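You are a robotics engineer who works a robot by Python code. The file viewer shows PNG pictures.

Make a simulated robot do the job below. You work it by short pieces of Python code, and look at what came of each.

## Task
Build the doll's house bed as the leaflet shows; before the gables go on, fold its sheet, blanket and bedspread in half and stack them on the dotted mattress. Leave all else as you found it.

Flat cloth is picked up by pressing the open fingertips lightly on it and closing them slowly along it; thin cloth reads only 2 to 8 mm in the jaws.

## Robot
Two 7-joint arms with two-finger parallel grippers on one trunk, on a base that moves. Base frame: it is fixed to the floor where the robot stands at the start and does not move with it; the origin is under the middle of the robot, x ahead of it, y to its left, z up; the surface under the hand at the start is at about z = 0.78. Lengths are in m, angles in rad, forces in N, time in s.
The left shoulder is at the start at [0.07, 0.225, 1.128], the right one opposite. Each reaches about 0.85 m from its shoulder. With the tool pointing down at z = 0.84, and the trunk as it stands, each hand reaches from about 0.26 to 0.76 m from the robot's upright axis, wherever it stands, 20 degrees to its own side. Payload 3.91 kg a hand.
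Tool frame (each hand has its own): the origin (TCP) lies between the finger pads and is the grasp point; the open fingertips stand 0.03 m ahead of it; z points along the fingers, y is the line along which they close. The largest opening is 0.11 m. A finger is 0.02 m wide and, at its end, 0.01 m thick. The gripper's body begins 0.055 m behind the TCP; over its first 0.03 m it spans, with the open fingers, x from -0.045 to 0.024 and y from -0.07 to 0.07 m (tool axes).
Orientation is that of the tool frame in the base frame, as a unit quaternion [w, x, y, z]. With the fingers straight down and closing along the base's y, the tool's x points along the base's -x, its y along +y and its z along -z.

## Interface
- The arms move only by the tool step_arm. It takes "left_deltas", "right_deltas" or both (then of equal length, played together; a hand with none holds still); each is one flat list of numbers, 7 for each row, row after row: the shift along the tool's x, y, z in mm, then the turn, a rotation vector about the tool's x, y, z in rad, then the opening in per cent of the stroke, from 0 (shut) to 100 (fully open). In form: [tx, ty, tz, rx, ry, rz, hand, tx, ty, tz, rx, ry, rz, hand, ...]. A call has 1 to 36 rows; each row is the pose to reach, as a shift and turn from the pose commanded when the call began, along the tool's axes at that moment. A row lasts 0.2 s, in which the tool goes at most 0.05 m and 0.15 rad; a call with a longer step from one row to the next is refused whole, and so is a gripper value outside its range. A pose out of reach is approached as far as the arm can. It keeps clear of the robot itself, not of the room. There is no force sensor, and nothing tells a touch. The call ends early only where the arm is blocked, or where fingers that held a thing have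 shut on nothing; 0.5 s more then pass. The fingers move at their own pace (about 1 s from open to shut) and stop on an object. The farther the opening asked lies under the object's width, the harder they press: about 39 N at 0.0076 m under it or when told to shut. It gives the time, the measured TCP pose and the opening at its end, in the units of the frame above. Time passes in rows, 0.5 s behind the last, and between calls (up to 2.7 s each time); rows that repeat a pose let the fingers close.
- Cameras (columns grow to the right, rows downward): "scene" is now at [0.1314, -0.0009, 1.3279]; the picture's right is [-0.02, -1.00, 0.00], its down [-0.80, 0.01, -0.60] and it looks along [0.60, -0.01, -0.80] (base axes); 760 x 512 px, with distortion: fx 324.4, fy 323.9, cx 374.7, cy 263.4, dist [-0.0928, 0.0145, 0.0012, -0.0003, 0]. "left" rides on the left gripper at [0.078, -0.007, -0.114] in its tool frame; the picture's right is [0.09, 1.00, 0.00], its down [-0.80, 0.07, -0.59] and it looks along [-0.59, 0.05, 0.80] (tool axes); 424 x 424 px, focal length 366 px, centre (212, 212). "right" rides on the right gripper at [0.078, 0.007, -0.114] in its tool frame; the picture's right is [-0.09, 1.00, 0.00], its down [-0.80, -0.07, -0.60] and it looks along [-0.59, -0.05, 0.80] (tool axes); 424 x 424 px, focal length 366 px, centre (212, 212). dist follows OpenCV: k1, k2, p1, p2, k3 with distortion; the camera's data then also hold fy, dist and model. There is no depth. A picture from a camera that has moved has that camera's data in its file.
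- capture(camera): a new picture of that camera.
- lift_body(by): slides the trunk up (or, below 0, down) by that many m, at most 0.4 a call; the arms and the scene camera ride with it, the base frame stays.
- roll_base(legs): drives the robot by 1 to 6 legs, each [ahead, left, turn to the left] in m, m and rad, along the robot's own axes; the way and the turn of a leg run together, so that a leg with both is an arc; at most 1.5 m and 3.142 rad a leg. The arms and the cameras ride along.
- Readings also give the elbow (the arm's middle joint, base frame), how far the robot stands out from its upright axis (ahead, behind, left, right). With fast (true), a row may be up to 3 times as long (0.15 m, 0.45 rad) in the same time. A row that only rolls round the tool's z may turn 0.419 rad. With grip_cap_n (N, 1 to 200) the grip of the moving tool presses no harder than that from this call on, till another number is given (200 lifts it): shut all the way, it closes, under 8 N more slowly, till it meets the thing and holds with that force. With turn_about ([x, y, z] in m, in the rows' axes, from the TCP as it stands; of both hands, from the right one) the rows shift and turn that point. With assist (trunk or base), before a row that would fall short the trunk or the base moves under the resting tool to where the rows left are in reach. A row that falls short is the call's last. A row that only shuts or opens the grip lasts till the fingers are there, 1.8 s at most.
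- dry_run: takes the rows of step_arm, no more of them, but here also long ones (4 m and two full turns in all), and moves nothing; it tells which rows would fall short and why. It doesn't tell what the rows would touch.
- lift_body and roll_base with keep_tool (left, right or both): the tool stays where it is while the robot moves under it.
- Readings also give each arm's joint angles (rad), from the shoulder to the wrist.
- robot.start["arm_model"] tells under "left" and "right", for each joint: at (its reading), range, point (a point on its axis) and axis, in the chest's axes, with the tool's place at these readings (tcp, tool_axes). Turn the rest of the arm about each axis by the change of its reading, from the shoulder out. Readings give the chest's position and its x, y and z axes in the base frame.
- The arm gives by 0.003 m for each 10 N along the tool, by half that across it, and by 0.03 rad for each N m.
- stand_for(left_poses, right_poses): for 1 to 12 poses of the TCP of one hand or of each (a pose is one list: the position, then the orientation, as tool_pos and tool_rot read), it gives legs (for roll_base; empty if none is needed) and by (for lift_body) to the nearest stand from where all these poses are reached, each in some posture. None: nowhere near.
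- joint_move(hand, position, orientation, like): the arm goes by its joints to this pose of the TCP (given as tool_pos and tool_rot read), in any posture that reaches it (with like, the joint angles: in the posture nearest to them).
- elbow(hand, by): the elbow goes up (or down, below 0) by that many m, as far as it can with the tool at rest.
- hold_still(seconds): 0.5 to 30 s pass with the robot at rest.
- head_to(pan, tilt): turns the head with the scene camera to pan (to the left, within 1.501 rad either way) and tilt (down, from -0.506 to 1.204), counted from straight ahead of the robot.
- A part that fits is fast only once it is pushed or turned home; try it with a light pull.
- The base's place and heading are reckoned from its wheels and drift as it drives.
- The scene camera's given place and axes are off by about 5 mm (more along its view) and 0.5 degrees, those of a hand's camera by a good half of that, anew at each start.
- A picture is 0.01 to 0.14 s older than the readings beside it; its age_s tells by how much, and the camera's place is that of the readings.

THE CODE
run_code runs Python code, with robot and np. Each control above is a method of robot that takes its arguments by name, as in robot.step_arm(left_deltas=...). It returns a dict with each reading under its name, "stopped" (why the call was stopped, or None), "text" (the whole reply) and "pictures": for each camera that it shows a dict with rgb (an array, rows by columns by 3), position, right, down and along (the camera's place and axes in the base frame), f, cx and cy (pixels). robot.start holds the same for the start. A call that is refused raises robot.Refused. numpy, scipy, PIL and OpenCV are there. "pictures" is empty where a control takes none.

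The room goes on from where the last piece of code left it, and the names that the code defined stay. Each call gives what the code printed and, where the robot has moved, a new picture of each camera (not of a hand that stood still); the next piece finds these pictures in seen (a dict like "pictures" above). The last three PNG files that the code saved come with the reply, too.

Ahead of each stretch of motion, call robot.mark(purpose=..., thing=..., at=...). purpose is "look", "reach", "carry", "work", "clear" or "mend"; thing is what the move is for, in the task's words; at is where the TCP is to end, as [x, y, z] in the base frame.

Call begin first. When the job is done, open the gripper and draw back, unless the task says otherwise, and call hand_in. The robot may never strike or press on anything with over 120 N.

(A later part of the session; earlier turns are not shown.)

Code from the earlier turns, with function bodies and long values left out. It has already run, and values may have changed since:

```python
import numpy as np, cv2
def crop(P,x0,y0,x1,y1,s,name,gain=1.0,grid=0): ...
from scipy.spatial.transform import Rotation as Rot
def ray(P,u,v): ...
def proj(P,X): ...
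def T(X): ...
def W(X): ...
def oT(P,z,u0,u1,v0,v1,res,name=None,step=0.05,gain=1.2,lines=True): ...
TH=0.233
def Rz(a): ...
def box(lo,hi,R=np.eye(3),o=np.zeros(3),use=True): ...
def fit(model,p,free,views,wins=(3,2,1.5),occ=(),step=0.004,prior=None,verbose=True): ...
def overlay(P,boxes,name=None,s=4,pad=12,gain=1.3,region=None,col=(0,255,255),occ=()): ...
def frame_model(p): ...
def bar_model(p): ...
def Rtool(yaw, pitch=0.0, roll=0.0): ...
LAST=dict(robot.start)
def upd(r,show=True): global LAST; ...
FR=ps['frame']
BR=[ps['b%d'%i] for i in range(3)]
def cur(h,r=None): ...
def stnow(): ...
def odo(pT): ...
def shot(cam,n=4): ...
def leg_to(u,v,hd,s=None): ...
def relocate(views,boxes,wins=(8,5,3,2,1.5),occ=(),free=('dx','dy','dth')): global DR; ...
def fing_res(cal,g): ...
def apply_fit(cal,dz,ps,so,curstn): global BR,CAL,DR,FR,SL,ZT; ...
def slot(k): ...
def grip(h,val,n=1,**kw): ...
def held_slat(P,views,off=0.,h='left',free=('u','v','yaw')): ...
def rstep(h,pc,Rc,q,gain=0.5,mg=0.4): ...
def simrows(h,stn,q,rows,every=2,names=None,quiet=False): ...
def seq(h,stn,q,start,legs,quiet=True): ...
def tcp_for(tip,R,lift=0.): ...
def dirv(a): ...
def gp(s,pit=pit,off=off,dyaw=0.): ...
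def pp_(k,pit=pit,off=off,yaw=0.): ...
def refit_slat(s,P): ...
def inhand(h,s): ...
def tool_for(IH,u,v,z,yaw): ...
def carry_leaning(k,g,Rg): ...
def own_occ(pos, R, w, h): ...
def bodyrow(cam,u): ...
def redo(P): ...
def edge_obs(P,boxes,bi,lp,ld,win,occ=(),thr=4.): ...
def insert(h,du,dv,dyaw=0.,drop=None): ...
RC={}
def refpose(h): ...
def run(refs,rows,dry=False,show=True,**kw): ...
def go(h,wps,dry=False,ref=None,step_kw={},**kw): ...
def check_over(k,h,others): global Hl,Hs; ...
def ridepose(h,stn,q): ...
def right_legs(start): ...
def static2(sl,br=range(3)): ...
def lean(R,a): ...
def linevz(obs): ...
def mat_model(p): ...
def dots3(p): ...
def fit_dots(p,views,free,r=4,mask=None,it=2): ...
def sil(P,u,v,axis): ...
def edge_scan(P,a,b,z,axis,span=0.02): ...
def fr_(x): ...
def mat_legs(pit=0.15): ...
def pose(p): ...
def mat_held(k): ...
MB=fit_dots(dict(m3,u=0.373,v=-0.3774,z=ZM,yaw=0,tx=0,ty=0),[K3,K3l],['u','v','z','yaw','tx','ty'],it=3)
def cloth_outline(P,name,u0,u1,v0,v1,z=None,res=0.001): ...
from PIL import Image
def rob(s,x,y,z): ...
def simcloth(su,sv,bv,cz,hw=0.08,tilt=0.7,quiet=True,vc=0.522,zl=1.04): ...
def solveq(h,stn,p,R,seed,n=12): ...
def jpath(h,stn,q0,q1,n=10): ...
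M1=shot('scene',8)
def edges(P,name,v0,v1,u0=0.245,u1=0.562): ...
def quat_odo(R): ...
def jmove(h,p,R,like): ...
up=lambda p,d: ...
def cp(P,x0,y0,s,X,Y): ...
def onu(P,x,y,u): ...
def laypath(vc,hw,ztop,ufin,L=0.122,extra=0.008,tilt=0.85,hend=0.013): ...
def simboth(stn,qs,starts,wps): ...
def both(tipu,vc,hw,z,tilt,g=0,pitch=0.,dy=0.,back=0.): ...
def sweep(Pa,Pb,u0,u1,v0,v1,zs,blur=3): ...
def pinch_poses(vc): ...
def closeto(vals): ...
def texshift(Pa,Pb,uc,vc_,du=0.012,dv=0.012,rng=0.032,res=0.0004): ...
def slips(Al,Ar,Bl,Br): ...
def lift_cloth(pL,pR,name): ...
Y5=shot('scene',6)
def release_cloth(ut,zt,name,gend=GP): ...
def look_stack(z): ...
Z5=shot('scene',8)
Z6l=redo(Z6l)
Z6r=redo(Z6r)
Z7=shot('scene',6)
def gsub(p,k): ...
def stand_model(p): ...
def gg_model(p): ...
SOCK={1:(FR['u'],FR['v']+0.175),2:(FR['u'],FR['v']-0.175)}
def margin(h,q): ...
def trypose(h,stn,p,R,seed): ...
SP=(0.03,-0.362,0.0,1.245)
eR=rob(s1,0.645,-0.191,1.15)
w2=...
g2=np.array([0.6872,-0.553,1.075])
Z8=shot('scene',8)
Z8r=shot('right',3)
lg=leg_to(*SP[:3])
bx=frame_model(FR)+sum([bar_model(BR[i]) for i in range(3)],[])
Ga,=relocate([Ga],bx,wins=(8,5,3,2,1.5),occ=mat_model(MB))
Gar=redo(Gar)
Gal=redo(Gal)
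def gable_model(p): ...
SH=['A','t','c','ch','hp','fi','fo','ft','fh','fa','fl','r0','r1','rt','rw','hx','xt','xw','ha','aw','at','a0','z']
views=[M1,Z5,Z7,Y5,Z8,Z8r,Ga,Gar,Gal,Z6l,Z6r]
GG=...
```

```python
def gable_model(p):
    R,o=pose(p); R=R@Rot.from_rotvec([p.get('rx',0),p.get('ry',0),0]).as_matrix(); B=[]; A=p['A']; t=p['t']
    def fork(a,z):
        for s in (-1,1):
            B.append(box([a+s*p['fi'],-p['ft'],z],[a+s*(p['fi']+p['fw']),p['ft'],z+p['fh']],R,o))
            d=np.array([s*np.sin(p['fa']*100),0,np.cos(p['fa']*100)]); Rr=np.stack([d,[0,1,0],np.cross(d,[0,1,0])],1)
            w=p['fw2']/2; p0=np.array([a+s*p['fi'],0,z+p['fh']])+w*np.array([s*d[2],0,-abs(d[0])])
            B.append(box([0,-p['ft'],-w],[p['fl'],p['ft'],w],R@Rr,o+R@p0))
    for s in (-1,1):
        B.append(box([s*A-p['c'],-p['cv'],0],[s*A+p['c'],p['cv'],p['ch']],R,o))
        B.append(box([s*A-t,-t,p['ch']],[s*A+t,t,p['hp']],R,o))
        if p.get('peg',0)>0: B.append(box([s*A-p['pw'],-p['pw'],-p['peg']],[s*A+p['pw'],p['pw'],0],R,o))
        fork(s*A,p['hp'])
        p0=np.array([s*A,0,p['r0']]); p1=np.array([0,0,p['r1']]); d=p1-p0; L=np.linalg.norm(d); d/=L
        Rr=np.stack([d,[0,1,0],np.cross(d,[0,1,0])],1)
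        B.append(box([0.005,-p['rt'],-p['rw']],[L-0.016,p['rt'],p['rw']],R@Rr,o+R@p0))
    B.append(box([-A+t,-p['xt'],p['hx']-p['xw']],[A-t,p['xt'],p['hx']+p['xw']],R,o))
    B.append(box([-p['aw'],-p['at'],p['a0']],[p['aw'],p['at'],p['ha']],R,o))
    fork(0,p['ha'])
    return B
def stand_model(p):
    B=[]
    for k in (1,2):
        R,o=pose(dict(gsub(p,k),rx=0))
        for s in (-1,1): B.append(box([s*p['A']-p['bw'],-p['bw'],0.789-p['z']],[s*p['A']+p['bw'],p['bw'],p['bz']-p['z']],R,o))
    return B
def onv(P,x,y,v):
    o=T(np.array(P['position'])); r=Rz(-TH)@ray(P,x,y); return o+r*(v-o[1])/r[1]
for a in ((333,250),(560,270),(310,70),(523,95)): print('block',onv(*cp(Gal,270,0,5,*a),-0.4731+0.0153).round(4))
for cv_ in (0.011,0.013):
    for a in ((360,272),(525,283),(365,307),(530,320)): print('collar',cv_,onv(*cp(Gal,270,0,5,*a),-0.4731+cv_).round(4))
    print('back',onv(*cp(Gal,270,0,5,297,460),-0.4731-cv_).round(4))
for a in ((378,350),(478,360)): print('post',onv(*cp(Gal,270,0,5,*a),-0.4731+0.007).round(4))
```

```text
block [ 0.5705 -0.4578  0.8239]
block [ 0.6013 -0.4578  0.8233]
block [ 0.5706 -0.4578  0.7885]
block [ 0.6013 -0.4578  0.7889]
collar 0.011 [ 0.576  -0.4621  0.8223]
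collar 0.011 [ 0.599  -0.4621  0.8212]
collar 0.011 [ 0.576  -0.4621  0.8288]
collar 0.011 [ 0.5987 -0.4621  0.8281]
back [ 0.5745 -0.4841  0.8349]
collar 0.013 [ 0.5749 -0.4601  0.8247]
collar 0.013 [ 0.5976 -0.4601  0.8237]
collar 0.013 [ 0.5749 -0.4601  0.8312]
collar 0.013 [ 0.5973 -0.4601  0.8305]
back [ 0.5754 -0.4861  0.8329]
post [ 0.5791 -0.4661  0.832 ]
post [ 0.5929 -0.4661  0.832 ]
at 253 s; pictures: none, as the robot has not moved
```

```python
dz=GG['z']-0.8255
for k in ('hp','r0','r1','hx','ha','a0'): GG[k]+=dz
GG.update(z=0.8255,bz=0.8237,c=0.0113,cv=0.0137,ch=0.0065,fi=0.0068,fw=0.005,fw2=0.003,fh=0.011,fa=0.006,fl=0.010,aw=0.015,at=0.007)
SH=['A','t','c','cv','ch','hp','fi','fw','fw2','ft','fh','fa','fl','r0','r1','rt','rw','hx','xt','xw','ha','aw','at','a0','z','bz']
for P_ in (Gar,Gal,Z8r): P_['w']=1.0
GG=fit(gg_model,GG,['u1','v1','u2','v2','yaw1','yaw2','rx1','rx2','bw']+SH,views,wins=(2.5,2,1.5,1.2),step=0.002,prior={k:0.0003 for k in SH})
overlay(Gar,gg_model(GG),name='o1.png',s=5,gain=1.0,region=(20,60,260,240))
overlay(Z8r,gg_model(GG),name='o2.png',s=6,gain=1.0,region=(50,0,240,100))
overlay(Gal,gg_model(GG),name='o3.png',s=5,gain=1.0,region=(270,0,424,180))
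for vs in ([Ga],[Gar],[Gal],[Ga,Gar,Gal]):
    fit(gg_model,GG,['u1','v1','u2','v2'],vs,wins=(2.5,1.5),step=0.002)
```

```text
{'u1': 0.6861, 'v1': -0.473, 'u2': 0.6869, 'v2': -0.553, 'yaw1': -0.0048, 'yaw2': -0.0029, 'rx1': 0.0007, 'rx2': 0.0017, 'bw': 0.0152, 'A': 0.1009, 't': 0.007, 'c': 0.0113, 'cv': 0.0143, 'ch': 0.0064, 'hp': 0.153, 'fi': 0.0066, 'fw': 0.0048, 'fw2': 0.0, 'ft': 0.0071, 'fh': 0.0098, 'fa': 0.0095, 'fl': 0.0073, 'r0': 0.1176, 'r1': 0.2538, 'rt': 0.006, 'rw': 0.0056, 'hx': 0.08, 'xt': 0.0059, 'xw': 0.0067, 'ha': 0.2527, 'aw': 0.014, 'at': 0.0068, 'a0': 0.2265, 'z': 0.826, 'bz': 0.8257} n [2058, 2100, 2243, 2150, 2138, 588, 2200, 1015, 465, 283, 201] med 0.31
{'u1': 0.6868, 'v1': -0.4732, 'u2': 0.6879, 'v2': -0.553} n [2352] med 0.33
{'u1': 0.6855, 'v1': -0.473, 'u2': 0.6868, 'v2': -0.553} n [1099] med 0.33
{'u1': 0.6866, 'v1': -0.4729, 'u2': 0.6865, 'v2': -0.5525} n [559] med 0.32
{'u1': 0.6865, 'v1': -0.4731, 'u2': 0.6868, 'v2': -0.553} n [2334, 1100, 554] med 0.35
at 253 s; pictures: o1.png, o2.png, o3.png
```

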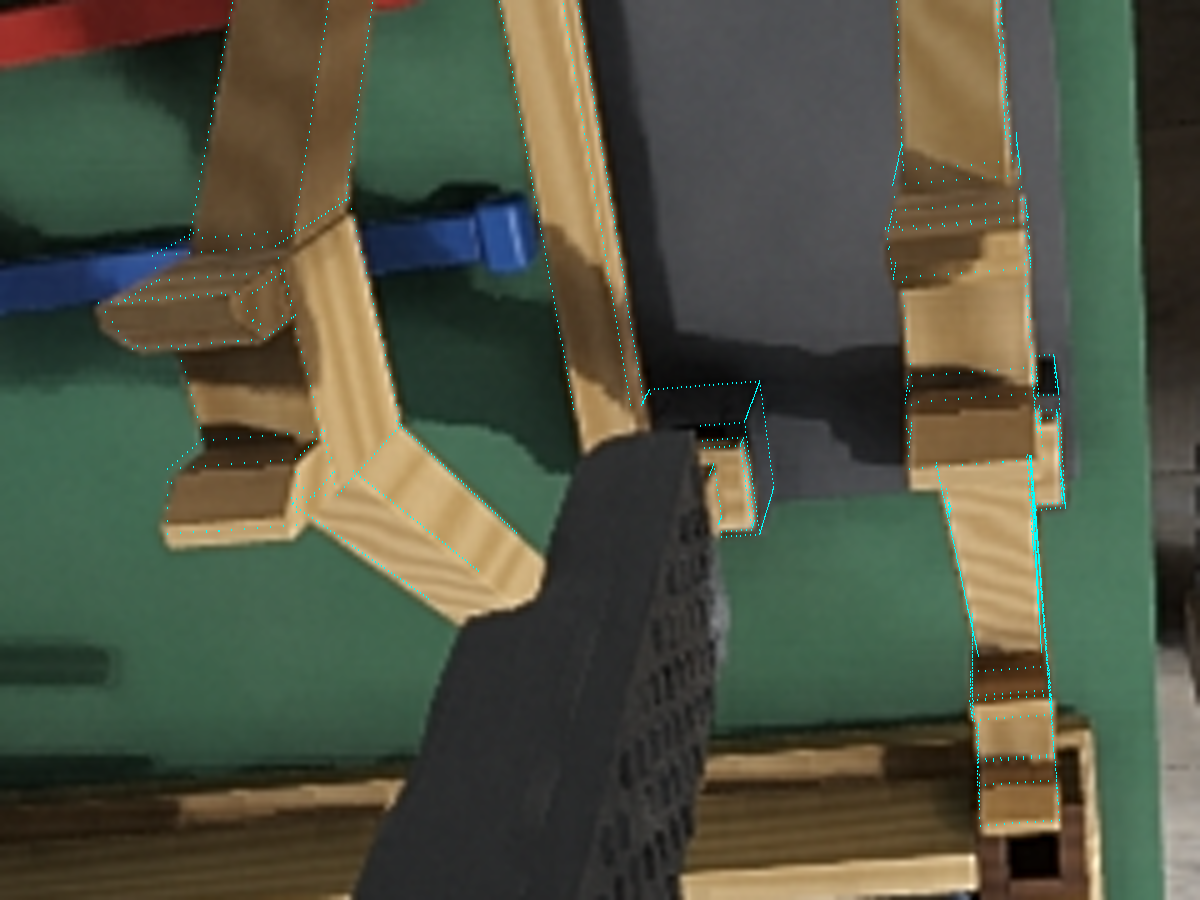

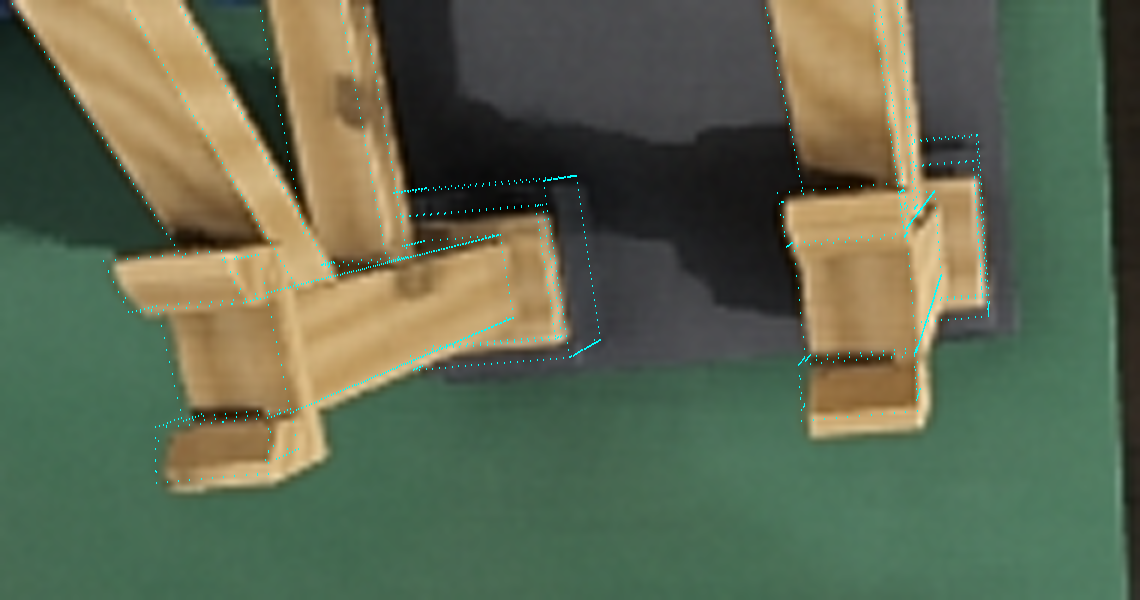

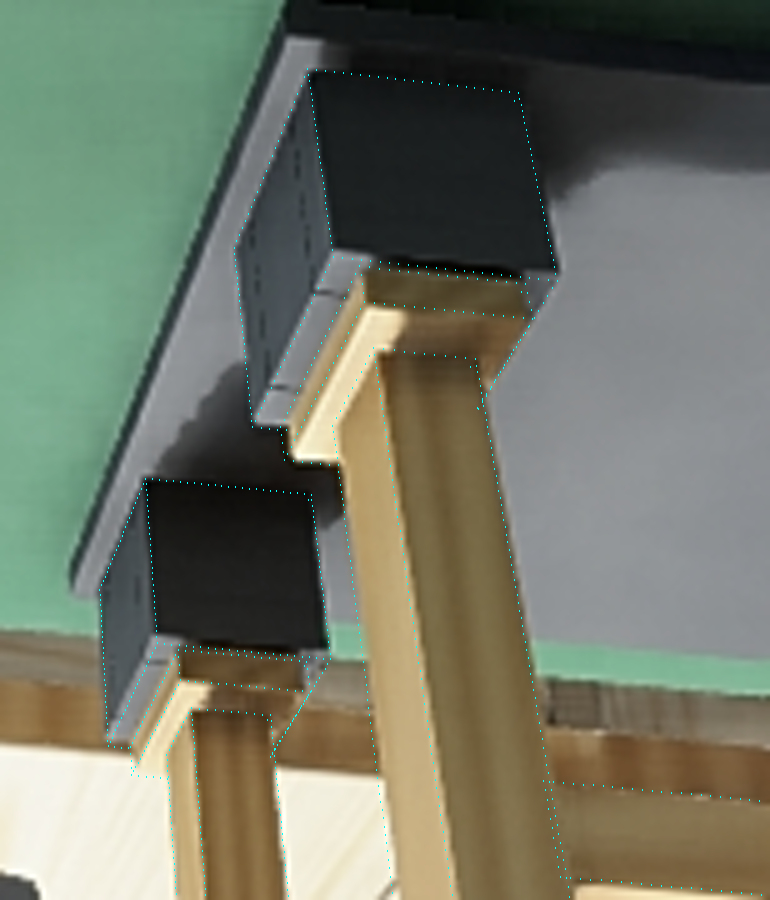

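```python
GG.update(fw2=0.003,fa=0.007,fl=0.008,A=0.1003)
RG=lean(Rtool(-0.001),0.15)
g2=np.array([0.6865,-0.553,1.072])
wps=[(g2+[-0.004,0,0.03],RG,36,{'v':0.025}),(g2,RG,33,{'v':0.015})]
print(go('right',wps,dry=True))
go('right',wps)
Gb=shot('scene',8); Gbr=shot('right',4)
overlay(Gbr,gg_model(GG),name='o1.png',s=3,gain=1.0,region=(0,0,424,280))
for vs in ([Gb],[Gbr]):
    fit(gg_model,GG,['u1','v1','u2','v2'],vs,wins=(2.5,1.5),step=0.002)
```

```text
every row is in reach
right joints allow a turn about the tool's z of: [4.014, -2.443]
right n 6 [ 0.6866 -0.5534  1.072 ] err mm [ 0.1 -0.4  0. ] mrad [ 2.  0. -0.] w 0.0376 q [2.046, 0.293, -2.267, 1.068, -1.175, 0.552, -0.789] elb [ 0.365 -0.658  1.367] {'gabtop': 0.037, 'wall': 0.064} cz 1.2449
{'u1': 0.6877, 'v1': -0.473, 'u2': 0.6878, 'v2': -0.5528} n [2008] med 0.31
{'u1': 0.6869, 'v1': -0.4735, 'u2': 0.6874, 'v2': -0.5533} n [602] med 0.31
at 255 s; pictures: scene, right, o1.png
```

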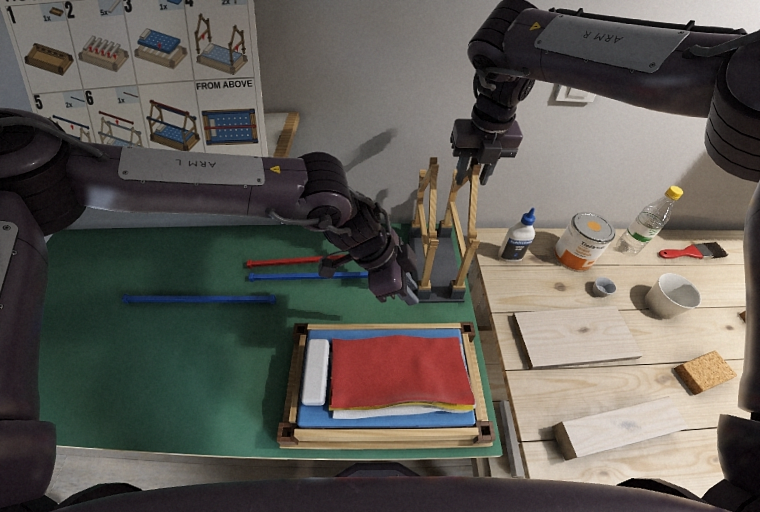

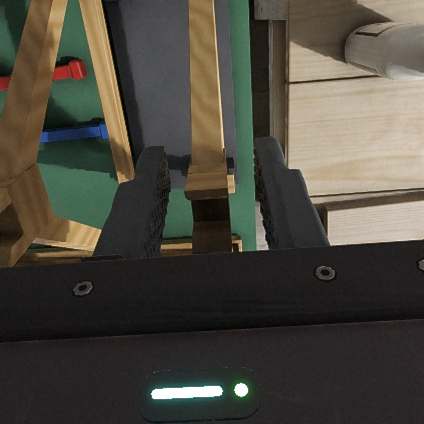

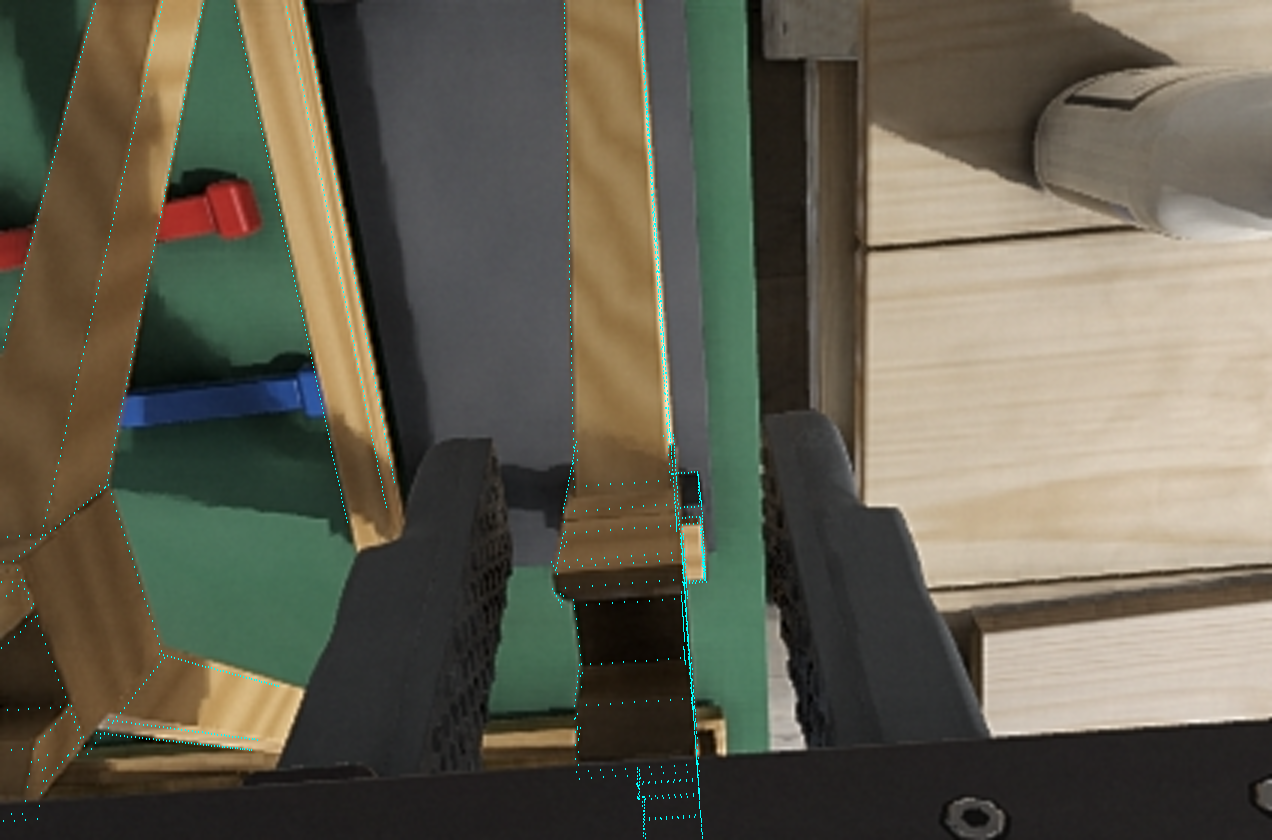

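```python
grip('right',0,1)
Gc=shot('scene',6); Gcr=shot('right',3); Tg=cur('right')
print(LAST['right_grip_width'])
assert 0.009<LAST['right_grip_width']<0.016
robot.mark(purpose='carry',thing='gable',at=odo([*SOCK[2],1.077]))
p=cur('right')[0]
go('right',[(up(p,0.012),RG,0,{'v':0.006}),(up(p,0.052),RG,0,{'v':0.012})],smooth=1)
Gd=shot('scene',8); Gdl=shot('left',4); Gdr=shot('right',3)
crop(Gd,400,110,520,320,5,'o1.png',1.2); crop(Gdl,270,0,424,240,4,'o2.png',1.0)
```

```text
right w 0.0136 [ 0.6864 -0.5523  1.0722]
0.0136
right joints allow a turn about the tool's z of: [4.014, -2.269]
right n 7 [ 0.6861 -0.5529  1.1245] err mm [-0.2 -0.6  0.3] mrad [ 2.  0. -0.] w 0.0136 q [2.124, 0.251, -2.283, 1.004, -1.26, 0.648, -0.853] elb [ 0.358 -0.646  1.389] {'wall': 0.065, 'gabtop': 0.089} cz 1.2448
at 258 s; pictures: scene, right, o1.png, o2.png
```

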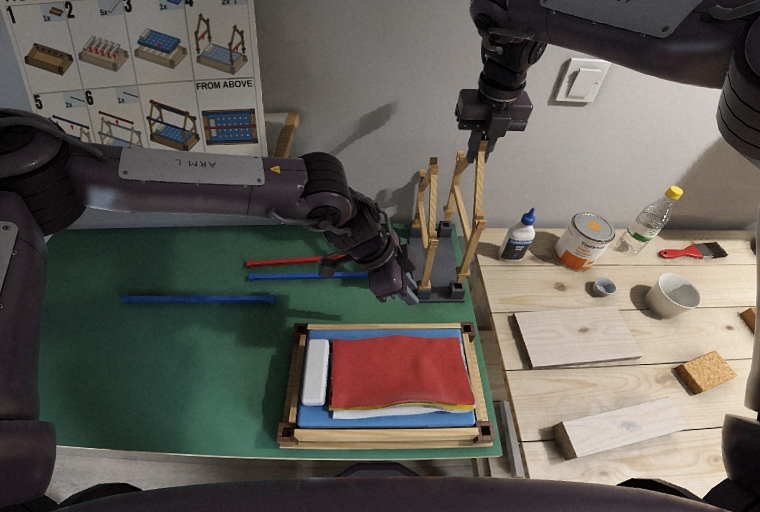

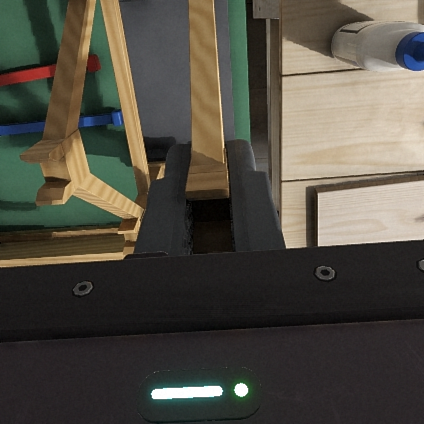

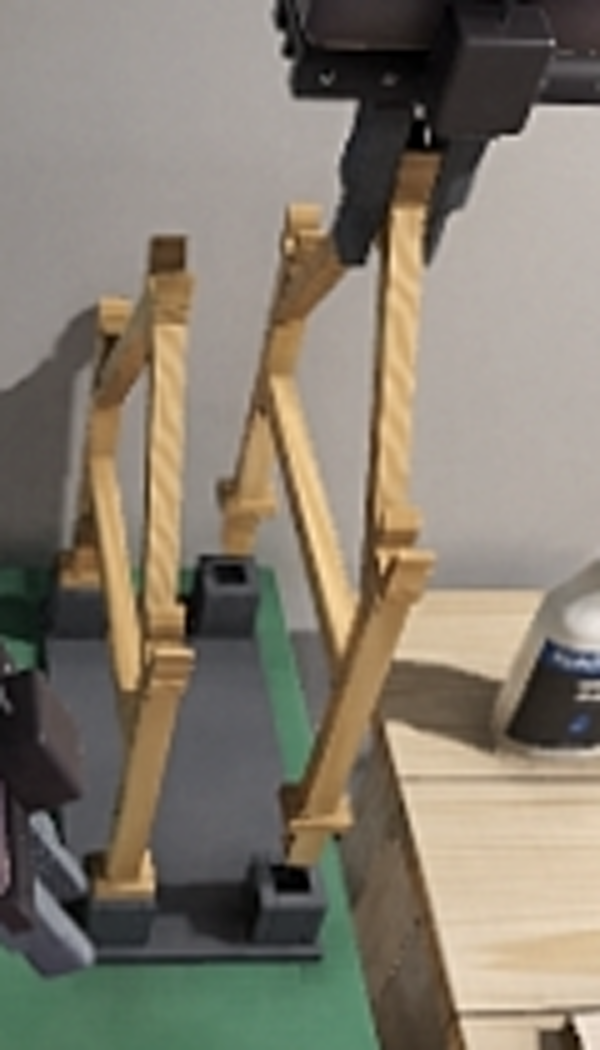

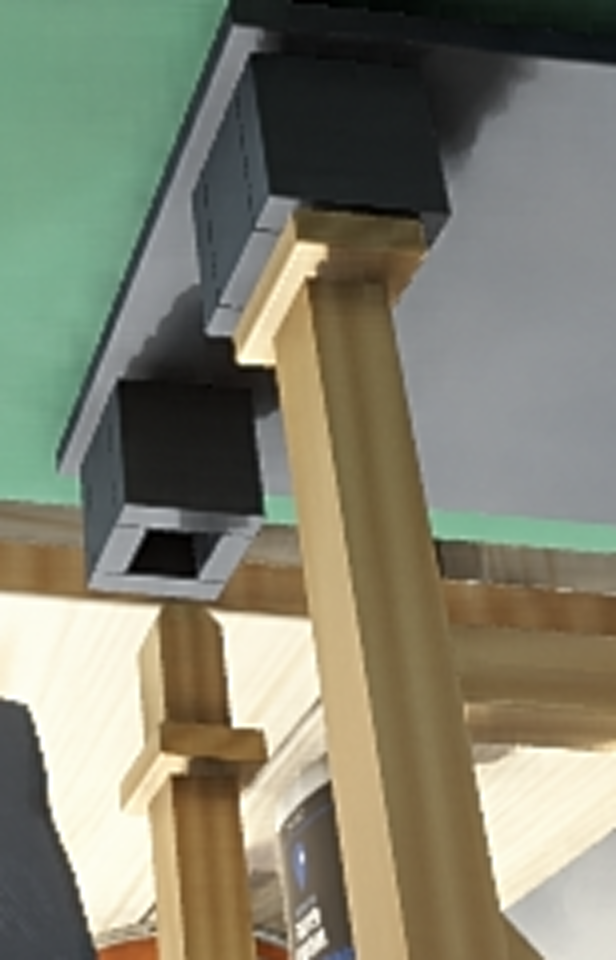

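```python
for a in ((160,607),(205,610),(222,635),(160,727),(230,730),(140,655)): print(onv(*cp(Gdl,270,0,4,*a),-0.553+0.007).round(4))
H2=dict(gsub(GG,2),ry=0.,peg=0.028,pw=0.0068); H2['z']+=cur('right')[0][2]-Tg[0][2]
occ1=gable_model(gsub(GG,1))
H2=fit(gable_model,H2,['u','v','z','yaw','rx','ry'],[Gd,Gdl,Gdr],wins=(3,2,1.5),occ=occ1,step=0.002)
def gR(p): 
    R,o=pose(p); return R@Rot.from_rotvec([p.get('rx',0),p.get('ry',0),0]).as_matrix(),o
def g_inhand(p):
    tp,tR=cur('right'); R,o=gR(p); return tR.T@R,tR.T@(o-tp)
IG=g_inhand(H2); print(IG[1],Rot.from_matrix(RG@IG[0]).as_rotvec())
overlay(Gdl,gable_model(H2),name='o1.png',s=4,gain=1.0,region=(270,0,424,240))
overlay(Gd,gable_model(H2),name='o2.png',s=6,gain=1.2)
```

```text
[ 0.5799 -0.546   0.843 ]
[ 0.5897 -0.546   0.8428]
[ 0.5929 -0.546   0.8489]
[ 0.5779 -0.546   0.8729]
[ 0.5926 -0.546   0.8722]
[ 0.5748 -0.546   0.8557]
{'u': 0.6864, 'v': -0.5528, 'z': 0.877, 'yaw': -0.0018, 'rx': 0.0018, 'ry': 0.0029} n [848, 146, 258] med 0.38
[ 0.071  -0.173   0.2615] [-0.0011  0.0029  0.2313]
at 258 s; pictures: o1.png, o2.png
```

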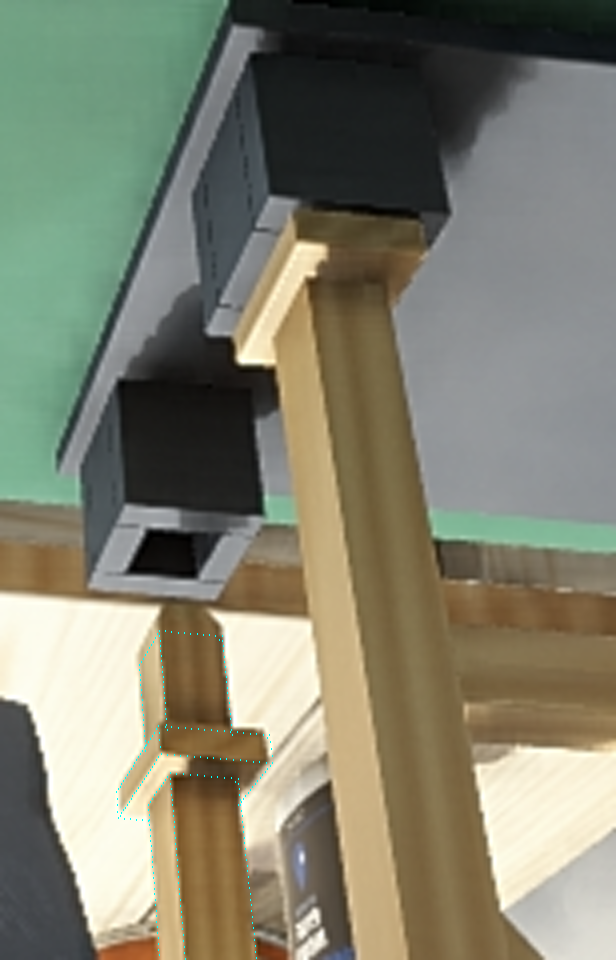

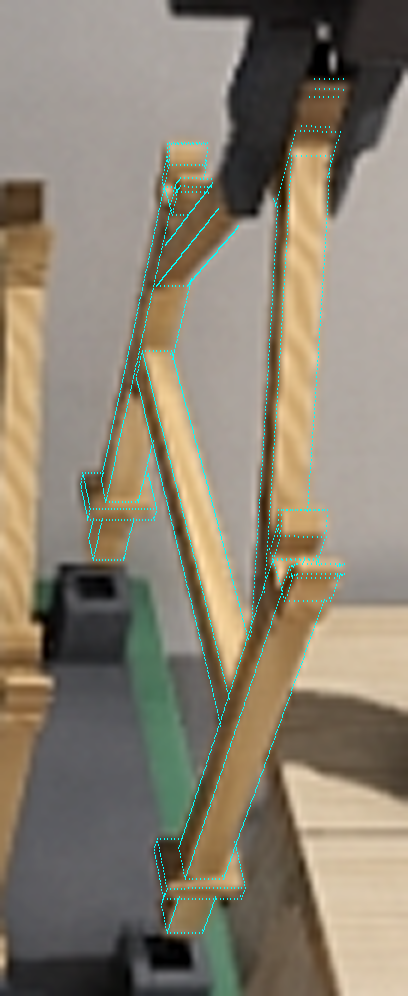

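```python
def gR(p): 
    R,o=pose(p); return Rz(-TH)@R@Rot.from_rotvec([p.get('rx',0),p.get('ry',0),0]).as_matrix(),T(o)
IG=g_inhand(H2); print(IG[1],Rot.from_matrix(RG@IG[0]).as_rotvec())
def g_held(base):
    tp,tR=cur('right'); R=tR@IG[0]; o=tp+tR@IG[1]; yaw=np.arctan2(R[1,0],R[0,0]); rv=Rot.from_matrix(Rz(-yaw)@R).as_rotvec()
    return dict(base,u=o[0],v=o[1],z=o[2],yaw=yaw+rv[2],rx=rv[0],ry=rv[1])
def g_tool(u,v,z,yaw):
    R=Rz(yaw)@IG[0].T; return np.array([u,v,z])-R@IG[1],R
p=cur('right')[0]; s1=stnow()
pt,Rt=g_tool(SOCK[2][0]+0.112,SOCK[2][1],0.905,FR['yaw'])
wps=[(np.array([0.665,-0.553,1.155]),RG,0,{'v':0.025}),(pt,Rt,0,{'v':0.035})]
t=go('right',wps,dry=True); print(t); assert t.startswith('every')
go('right',wps)
lg=leg_to(s1[0]-0.112,s1[1],s1[2]); print(lg)
upd(robot.roll_base(legs=[lg])); RC.clear()
Ge=shot('scene',8); Gel=shot('left',4); Ger=shot('right',3)
bx=frame_model(FR)+sum([bar_model(BR[i]) for i in range(3)],[])
Ge,=relocate([Ge],bx,wins=(8,5,3,2,1.5),occ=mat_model(MB)+gable_model(g_held(H2)))
Gel=redo(Gel); Ger=redo(Ger)
Hh=g_held(H2); print({k:round(float(Hh[k]),4) for k in('u','v','z','yaw','rx','ry')},SOCK[2])
overlay(Ge,gable_model(Hh)+frame_model(FR),name='o1.png',s=4,gain=1.0,region=(380,150,560,400))
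overlay(Gel,gable_model(Hh)+frame_model(FR),name='o2.png',s=3,gain=1.0,region=(0,40,424,260))
```

```text
[-0.0366  0.0005  0.2448] [-0.0007  0.0025 -0.0017]
every row is in reach
right joints allow a turn about the tool's z of: [3.316, -2.618]
right n 9 [ 0.4837 -0.5525  1.1518] err mm [-0.3 -0.4 -0.7] mrad [ 2.  1. -1.] w 0.0136 q [2.545, 0.719, -2.185, 2.019, -1.29, 0.517, -0.382] elb [ 0.242 -0.771  1.434] {'gabtop': 0.202, 'gables': 0.24} cz 1.245
[-0.11113174589621407, 0.0008406782443146832, 0.0]
left [ 0.3812 -0.4156  0.9621] z [ 0.004 -0.471 -0.882] x [ 0.     0.882 -0.471] w 0.0208 q [1.791, 0.377, -2.005, 1.754, -0.696, 0.216, 1.445]
right [ 0.3743 -0.5518  1.1521] z [ 0.153  0.002 -0.988] x [ 0.988 -0.001  0.153] w 0.0136 q [2.543, 0.717, -2.185, 2.016, -1.29, 0.517, -0.384]
stn [-0.079  -0.3616  0.002   1.245 ] t 262.4
{'dx': 0.0021, 'dy': 0.0007, 'dth': 0.0026} n [630] med 0.18
DR [ 0.0025  0.0017 -0.0042]
{'u': 0.3727, 'v': -0.5518, 'z': 0.9046, 'yaw': -0.0045, 'rx': 0.0014, 'ry': -0.001} (np.float64(0.3729318916648883), np.float64(-0.5524047889312611))
at 262 s; pictures: scene, right, left, o1.png, o2.png
```

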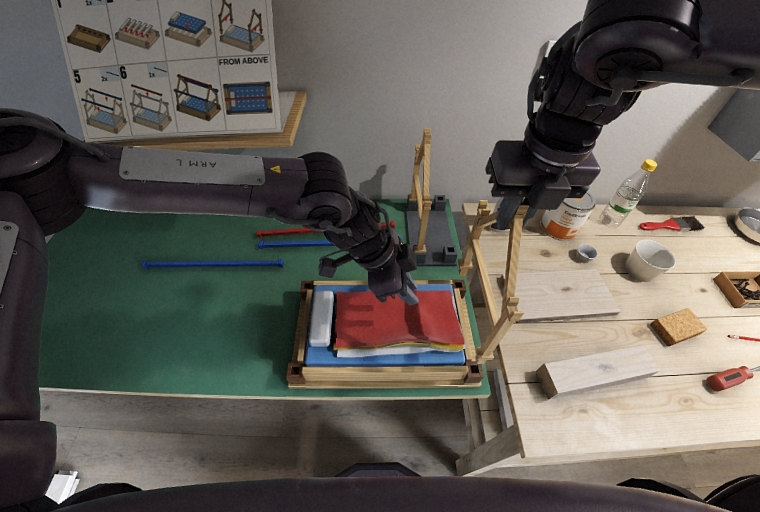

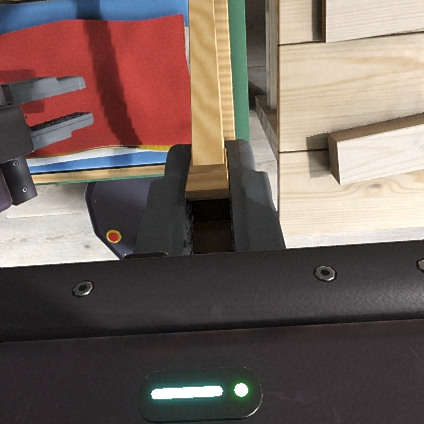

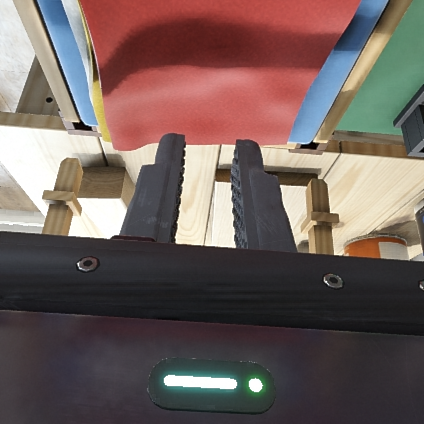

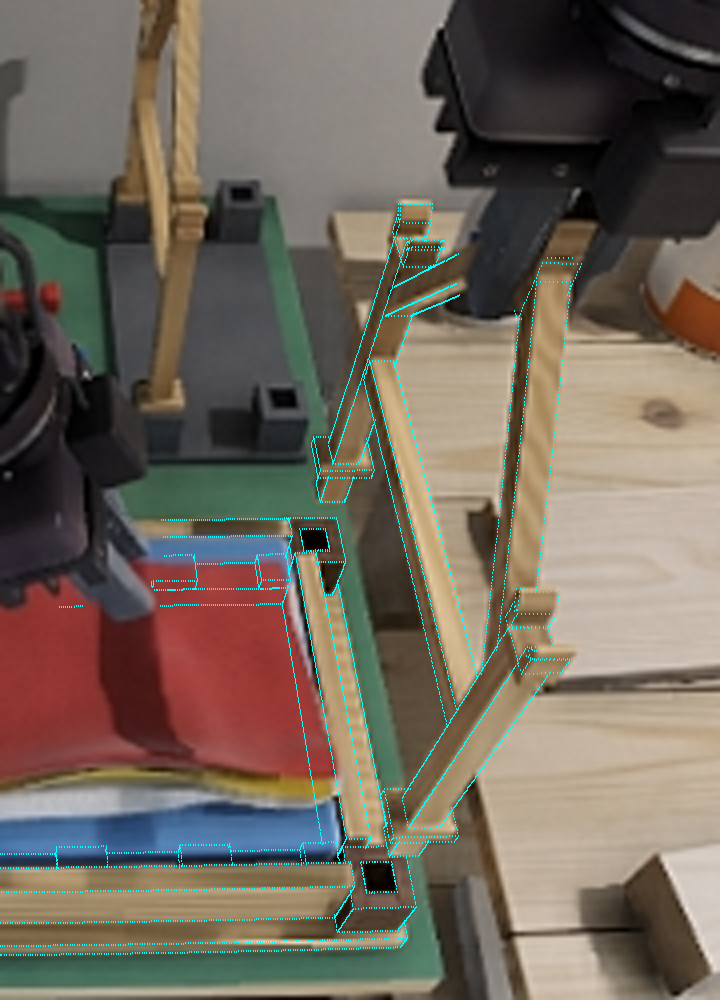

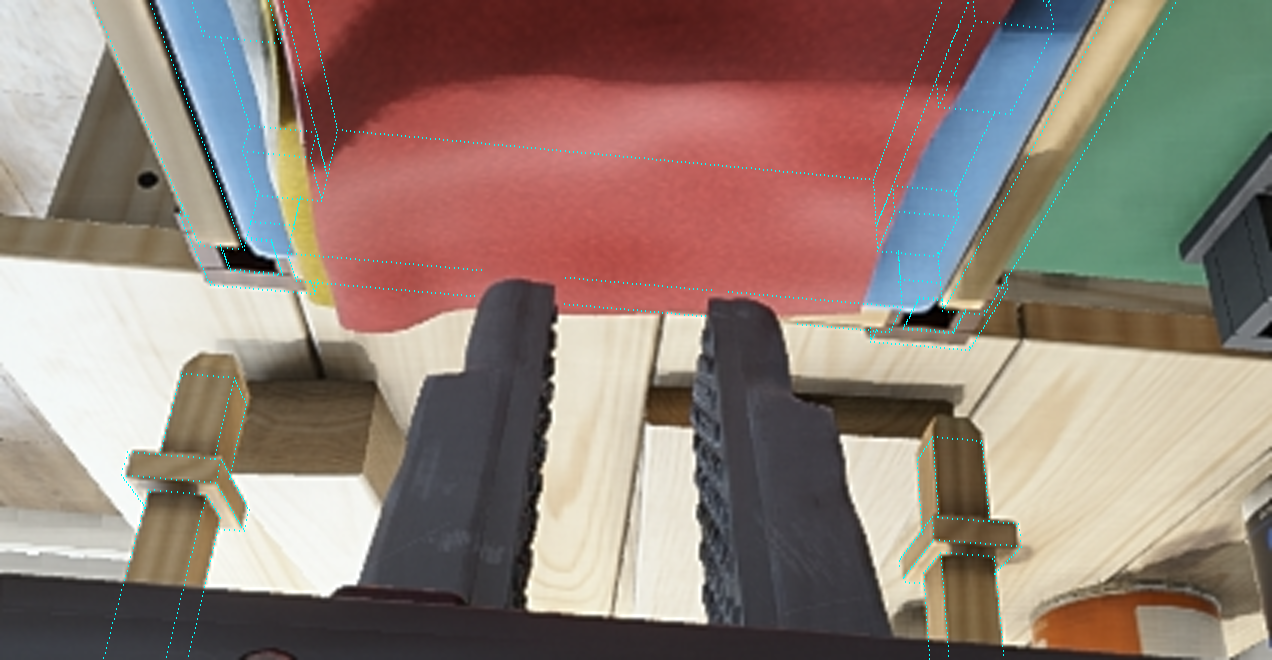

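```python
ZS=ZT+FR['kz']
pt,Rt=g_tool(*SOCK[2],ZS+0.039,FR['yaw'])
go('right',[(pt,Rt,0,{'v':0.012})],smooth=1)
def sock_model(p):
    B=frame_model(p); return B
cloth_occ=[box([0.29,-0.536,0.85],[0.445,-0.27,0.868],Rz(TH),np.zeros(3))]
def align(H,k,show=True):
    S_=shot('scene',10); L_=shot('left',5); R_=shot('right',3)
    Hh=g_held(H); print('held',{k_:round(float(Hh[k_]),4) for k_ in('u','v','z','yaw','rx','ry')})
    out={}
    for nm,vs,fg,ff in (('scene',[S_],['u','v','yaw'],['u','v','yaw']),('left',[L_],['u','v'],['u','v'])):
        g=fit(gable_model,Hh,fg,vs,wins=(3,2,1.5),occ=frame_model(FR)+mat_model(MB)+cloth_occ,step=0.002,verbose=False)
        f=fit(frame_model,FR,ff,vs,wins=(3,2,1.5),occ=mat_model(MB)+cloth_occ+gable_model(Hh),step=0.002,verbose=False)
        sg=1 if k==1 else -1
        sc=np.array([f['u'],f['v'],0])+Rz(f['yaw'])@[0,sg*0.175,0]
        out[nm]=np.array([g['u']-sc[0],g['v']-sc[1],g['yaw']-f['yaw']])
        print(nm,'gable',np.round([g['u'],g['v'],g['yaw']],4),'sock',sc[:2].round(4),round(f['yaw'],4),'diff mm',(out[nm]*1000).round(1))
    if show:
        c=proj(S_,W(np.array([*SOCK[k],0.86])))[0].astype(int)
        overlay(S_,gable_model(Hh)+frame_model(FR),name='o1.png',s=7,gain=1.0,region=(c[0]-50,c[1]-70,c[0]+50,c[1]+75))
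        a=np.hstack([cv2.resize(L_['rgb'][70:200,40:140],None,fx=6,fy=6,interpolation=cv2.INTER_CUBIC),cv2.resize(L_['rgb'][90:220,265:365],None,fx=6,fy=6,interpolation=cv2.INTER_CUBIC)]); Image.fromarray(a).save('o2.png')
        overlay(L_,gable_model(Hh)+frame_model(FR),name='o3.png',s=3,gain=1.0,region=(0,40,424,260))
    return S_,L_,R_,out
Gf,Gfl,Gfr,al=align(H2,2)
```

```text
right joints allow a turn about the tool's z of: [3.316, -2.618]
right n 4 [ 0.3728 -0.5521  1.1174] err mm [ 0.9 -0.1 -0.2] mrad [ 1. -1. -3.] w 0.0136 q [2.475, 0.737, -2.204, 2.054, -1.243, 0.429, -0.354] elb [ 0.142 -0.774  1.421] {'gabtop': 0.248, 'gables': 0.274} cz 1.245
held {'u': 0.3741, 'v': -0.5521, 'z': 0.8699, 'yaw': -0.0045, 'rx': 0.0014, 'ry': -0.001}
scene gable [ 0.376  -0.552  -0.0007] sock [ 0.3717 -0.5522] -0.0027 diff mm [4.3 0.2 2. ]
left gable [ 0.3739 -0.5519 -0.0045] sock [ 0.3719 -0.5526] -0.0011 diff mm [ 2.   0.7 -3.3]
at 264 s; pictures: scene, right, o1.png, o2.png, o3.png
```

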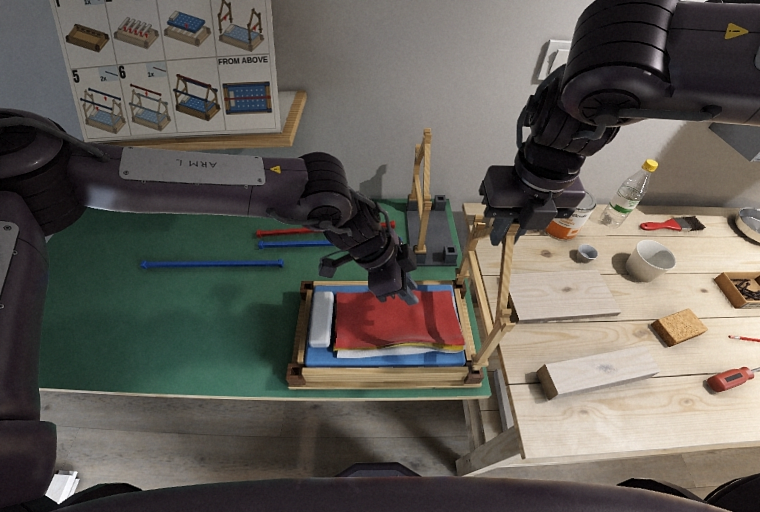

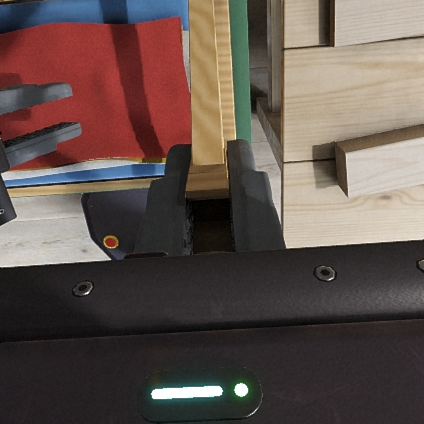

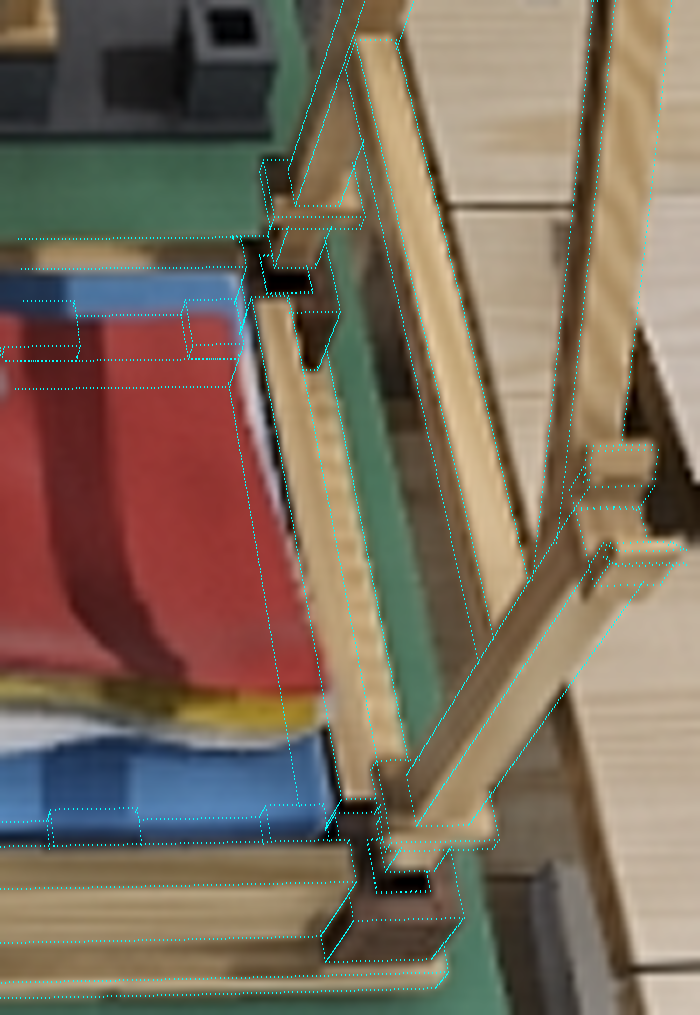

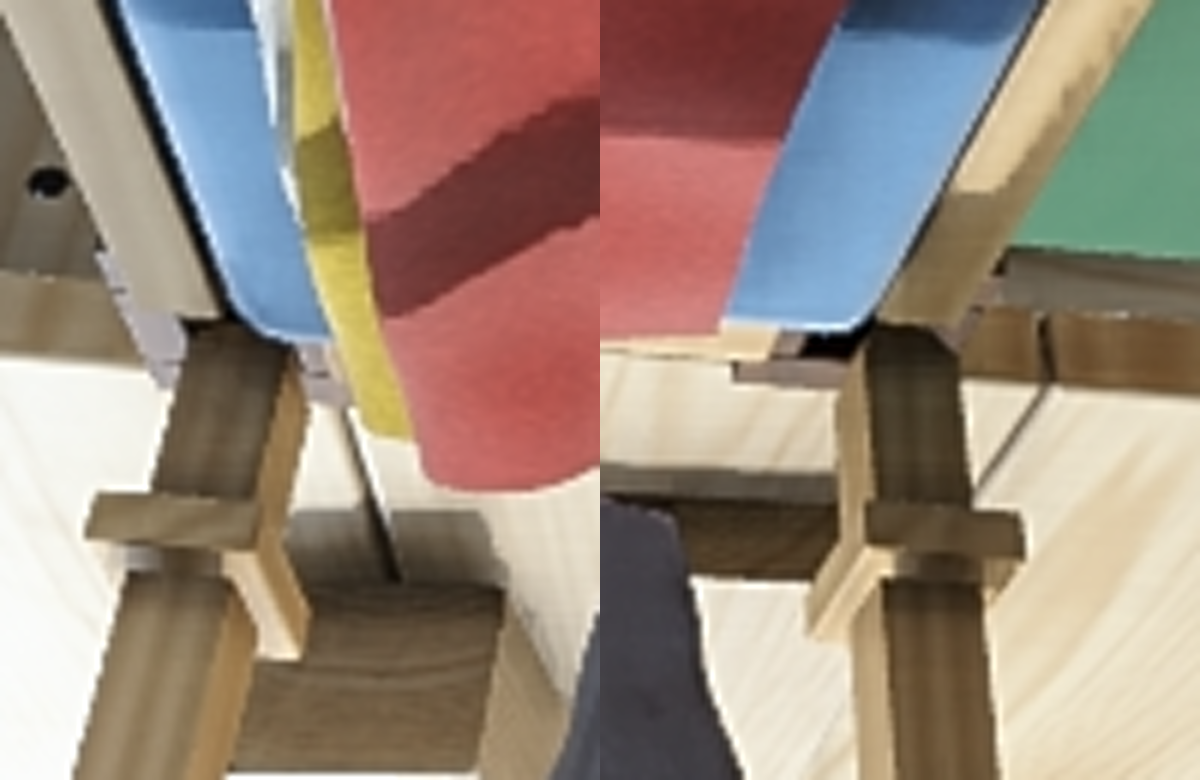

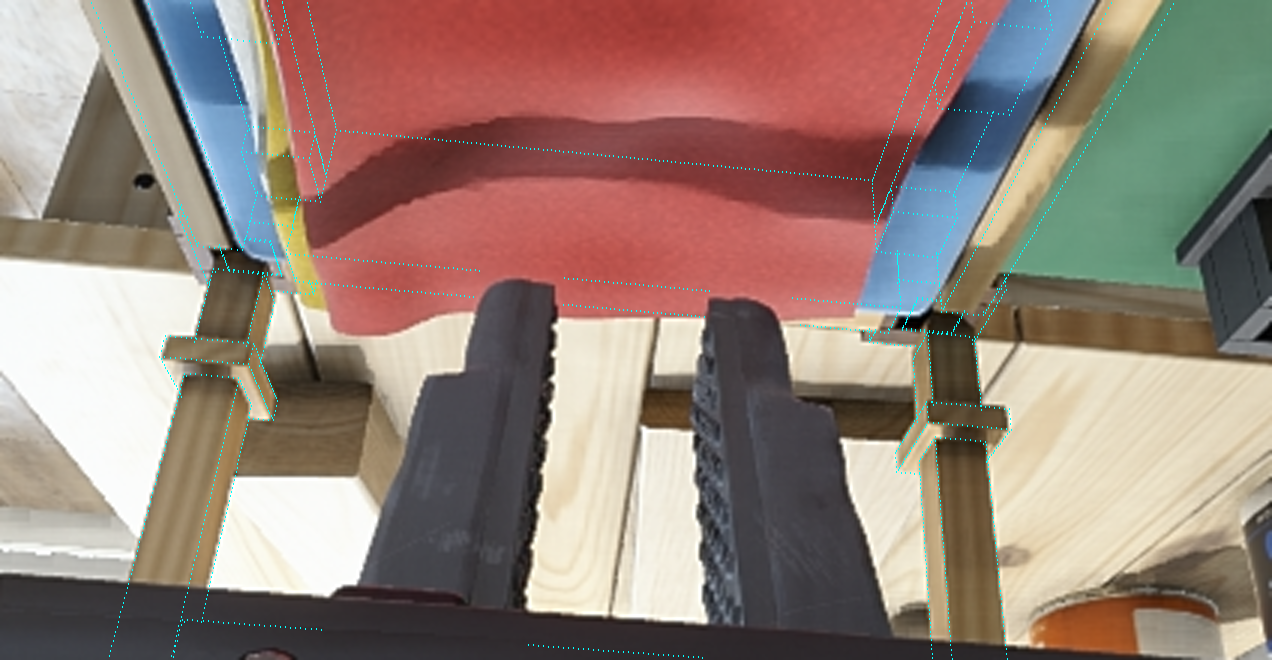

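```python
p,R=refpose('right'); R0_=R; R=Rz(0.001)@R
p1=p+[-0.0022,-0.0004,-0.001]; p2=p1+[0,0,-0.019]
robot.mark(purpose='work',thing='gable',at=odo(p1+[0,0,-0.038]))
go('right',[(p1,R,0,{'t':1.5}),(p2,R,0,{'v':0.004})],smooth=1)
Gg,Ggl,Ggr,al=align(H2,2)
```

```text
right joints allow a turn about the tool's z of: [3.316, -2.618]
right n 8 [ 0.3703 -0.5523  1.0982] err mm [-0.3  0.3  0.8] mrad [ 1.  1. -3.] w 0.0136 q [2.436, 0.745, -2.213, 2.075, -1.218, 0.38, -0.337] elb [ 0.147 -0.777  1.414] {'gabtop': 0.239, 'gables': 0.262} cz 1.245
held {'u': 0.3711, 'v': -0.5522, 'z': 0.8507, 'yaw': -0.0044, 'rx': 0.0016, 'ry': 0.0009}
scene gable [ 0.3729 -0.5525 -0.0011] sock [ 0.3717 -0.5522] -0.0028 diff mm [ 1.2 -0.3  1.8]
left gable [ 0.3706 -0.5526 -0.0044] sock [ 0.3719 -0.5526] -0.0011 diff mm [-1.3 -0.  -3.3]
at 265 s; pictures: scene, right, o1.png, o2.png, o3.png
```

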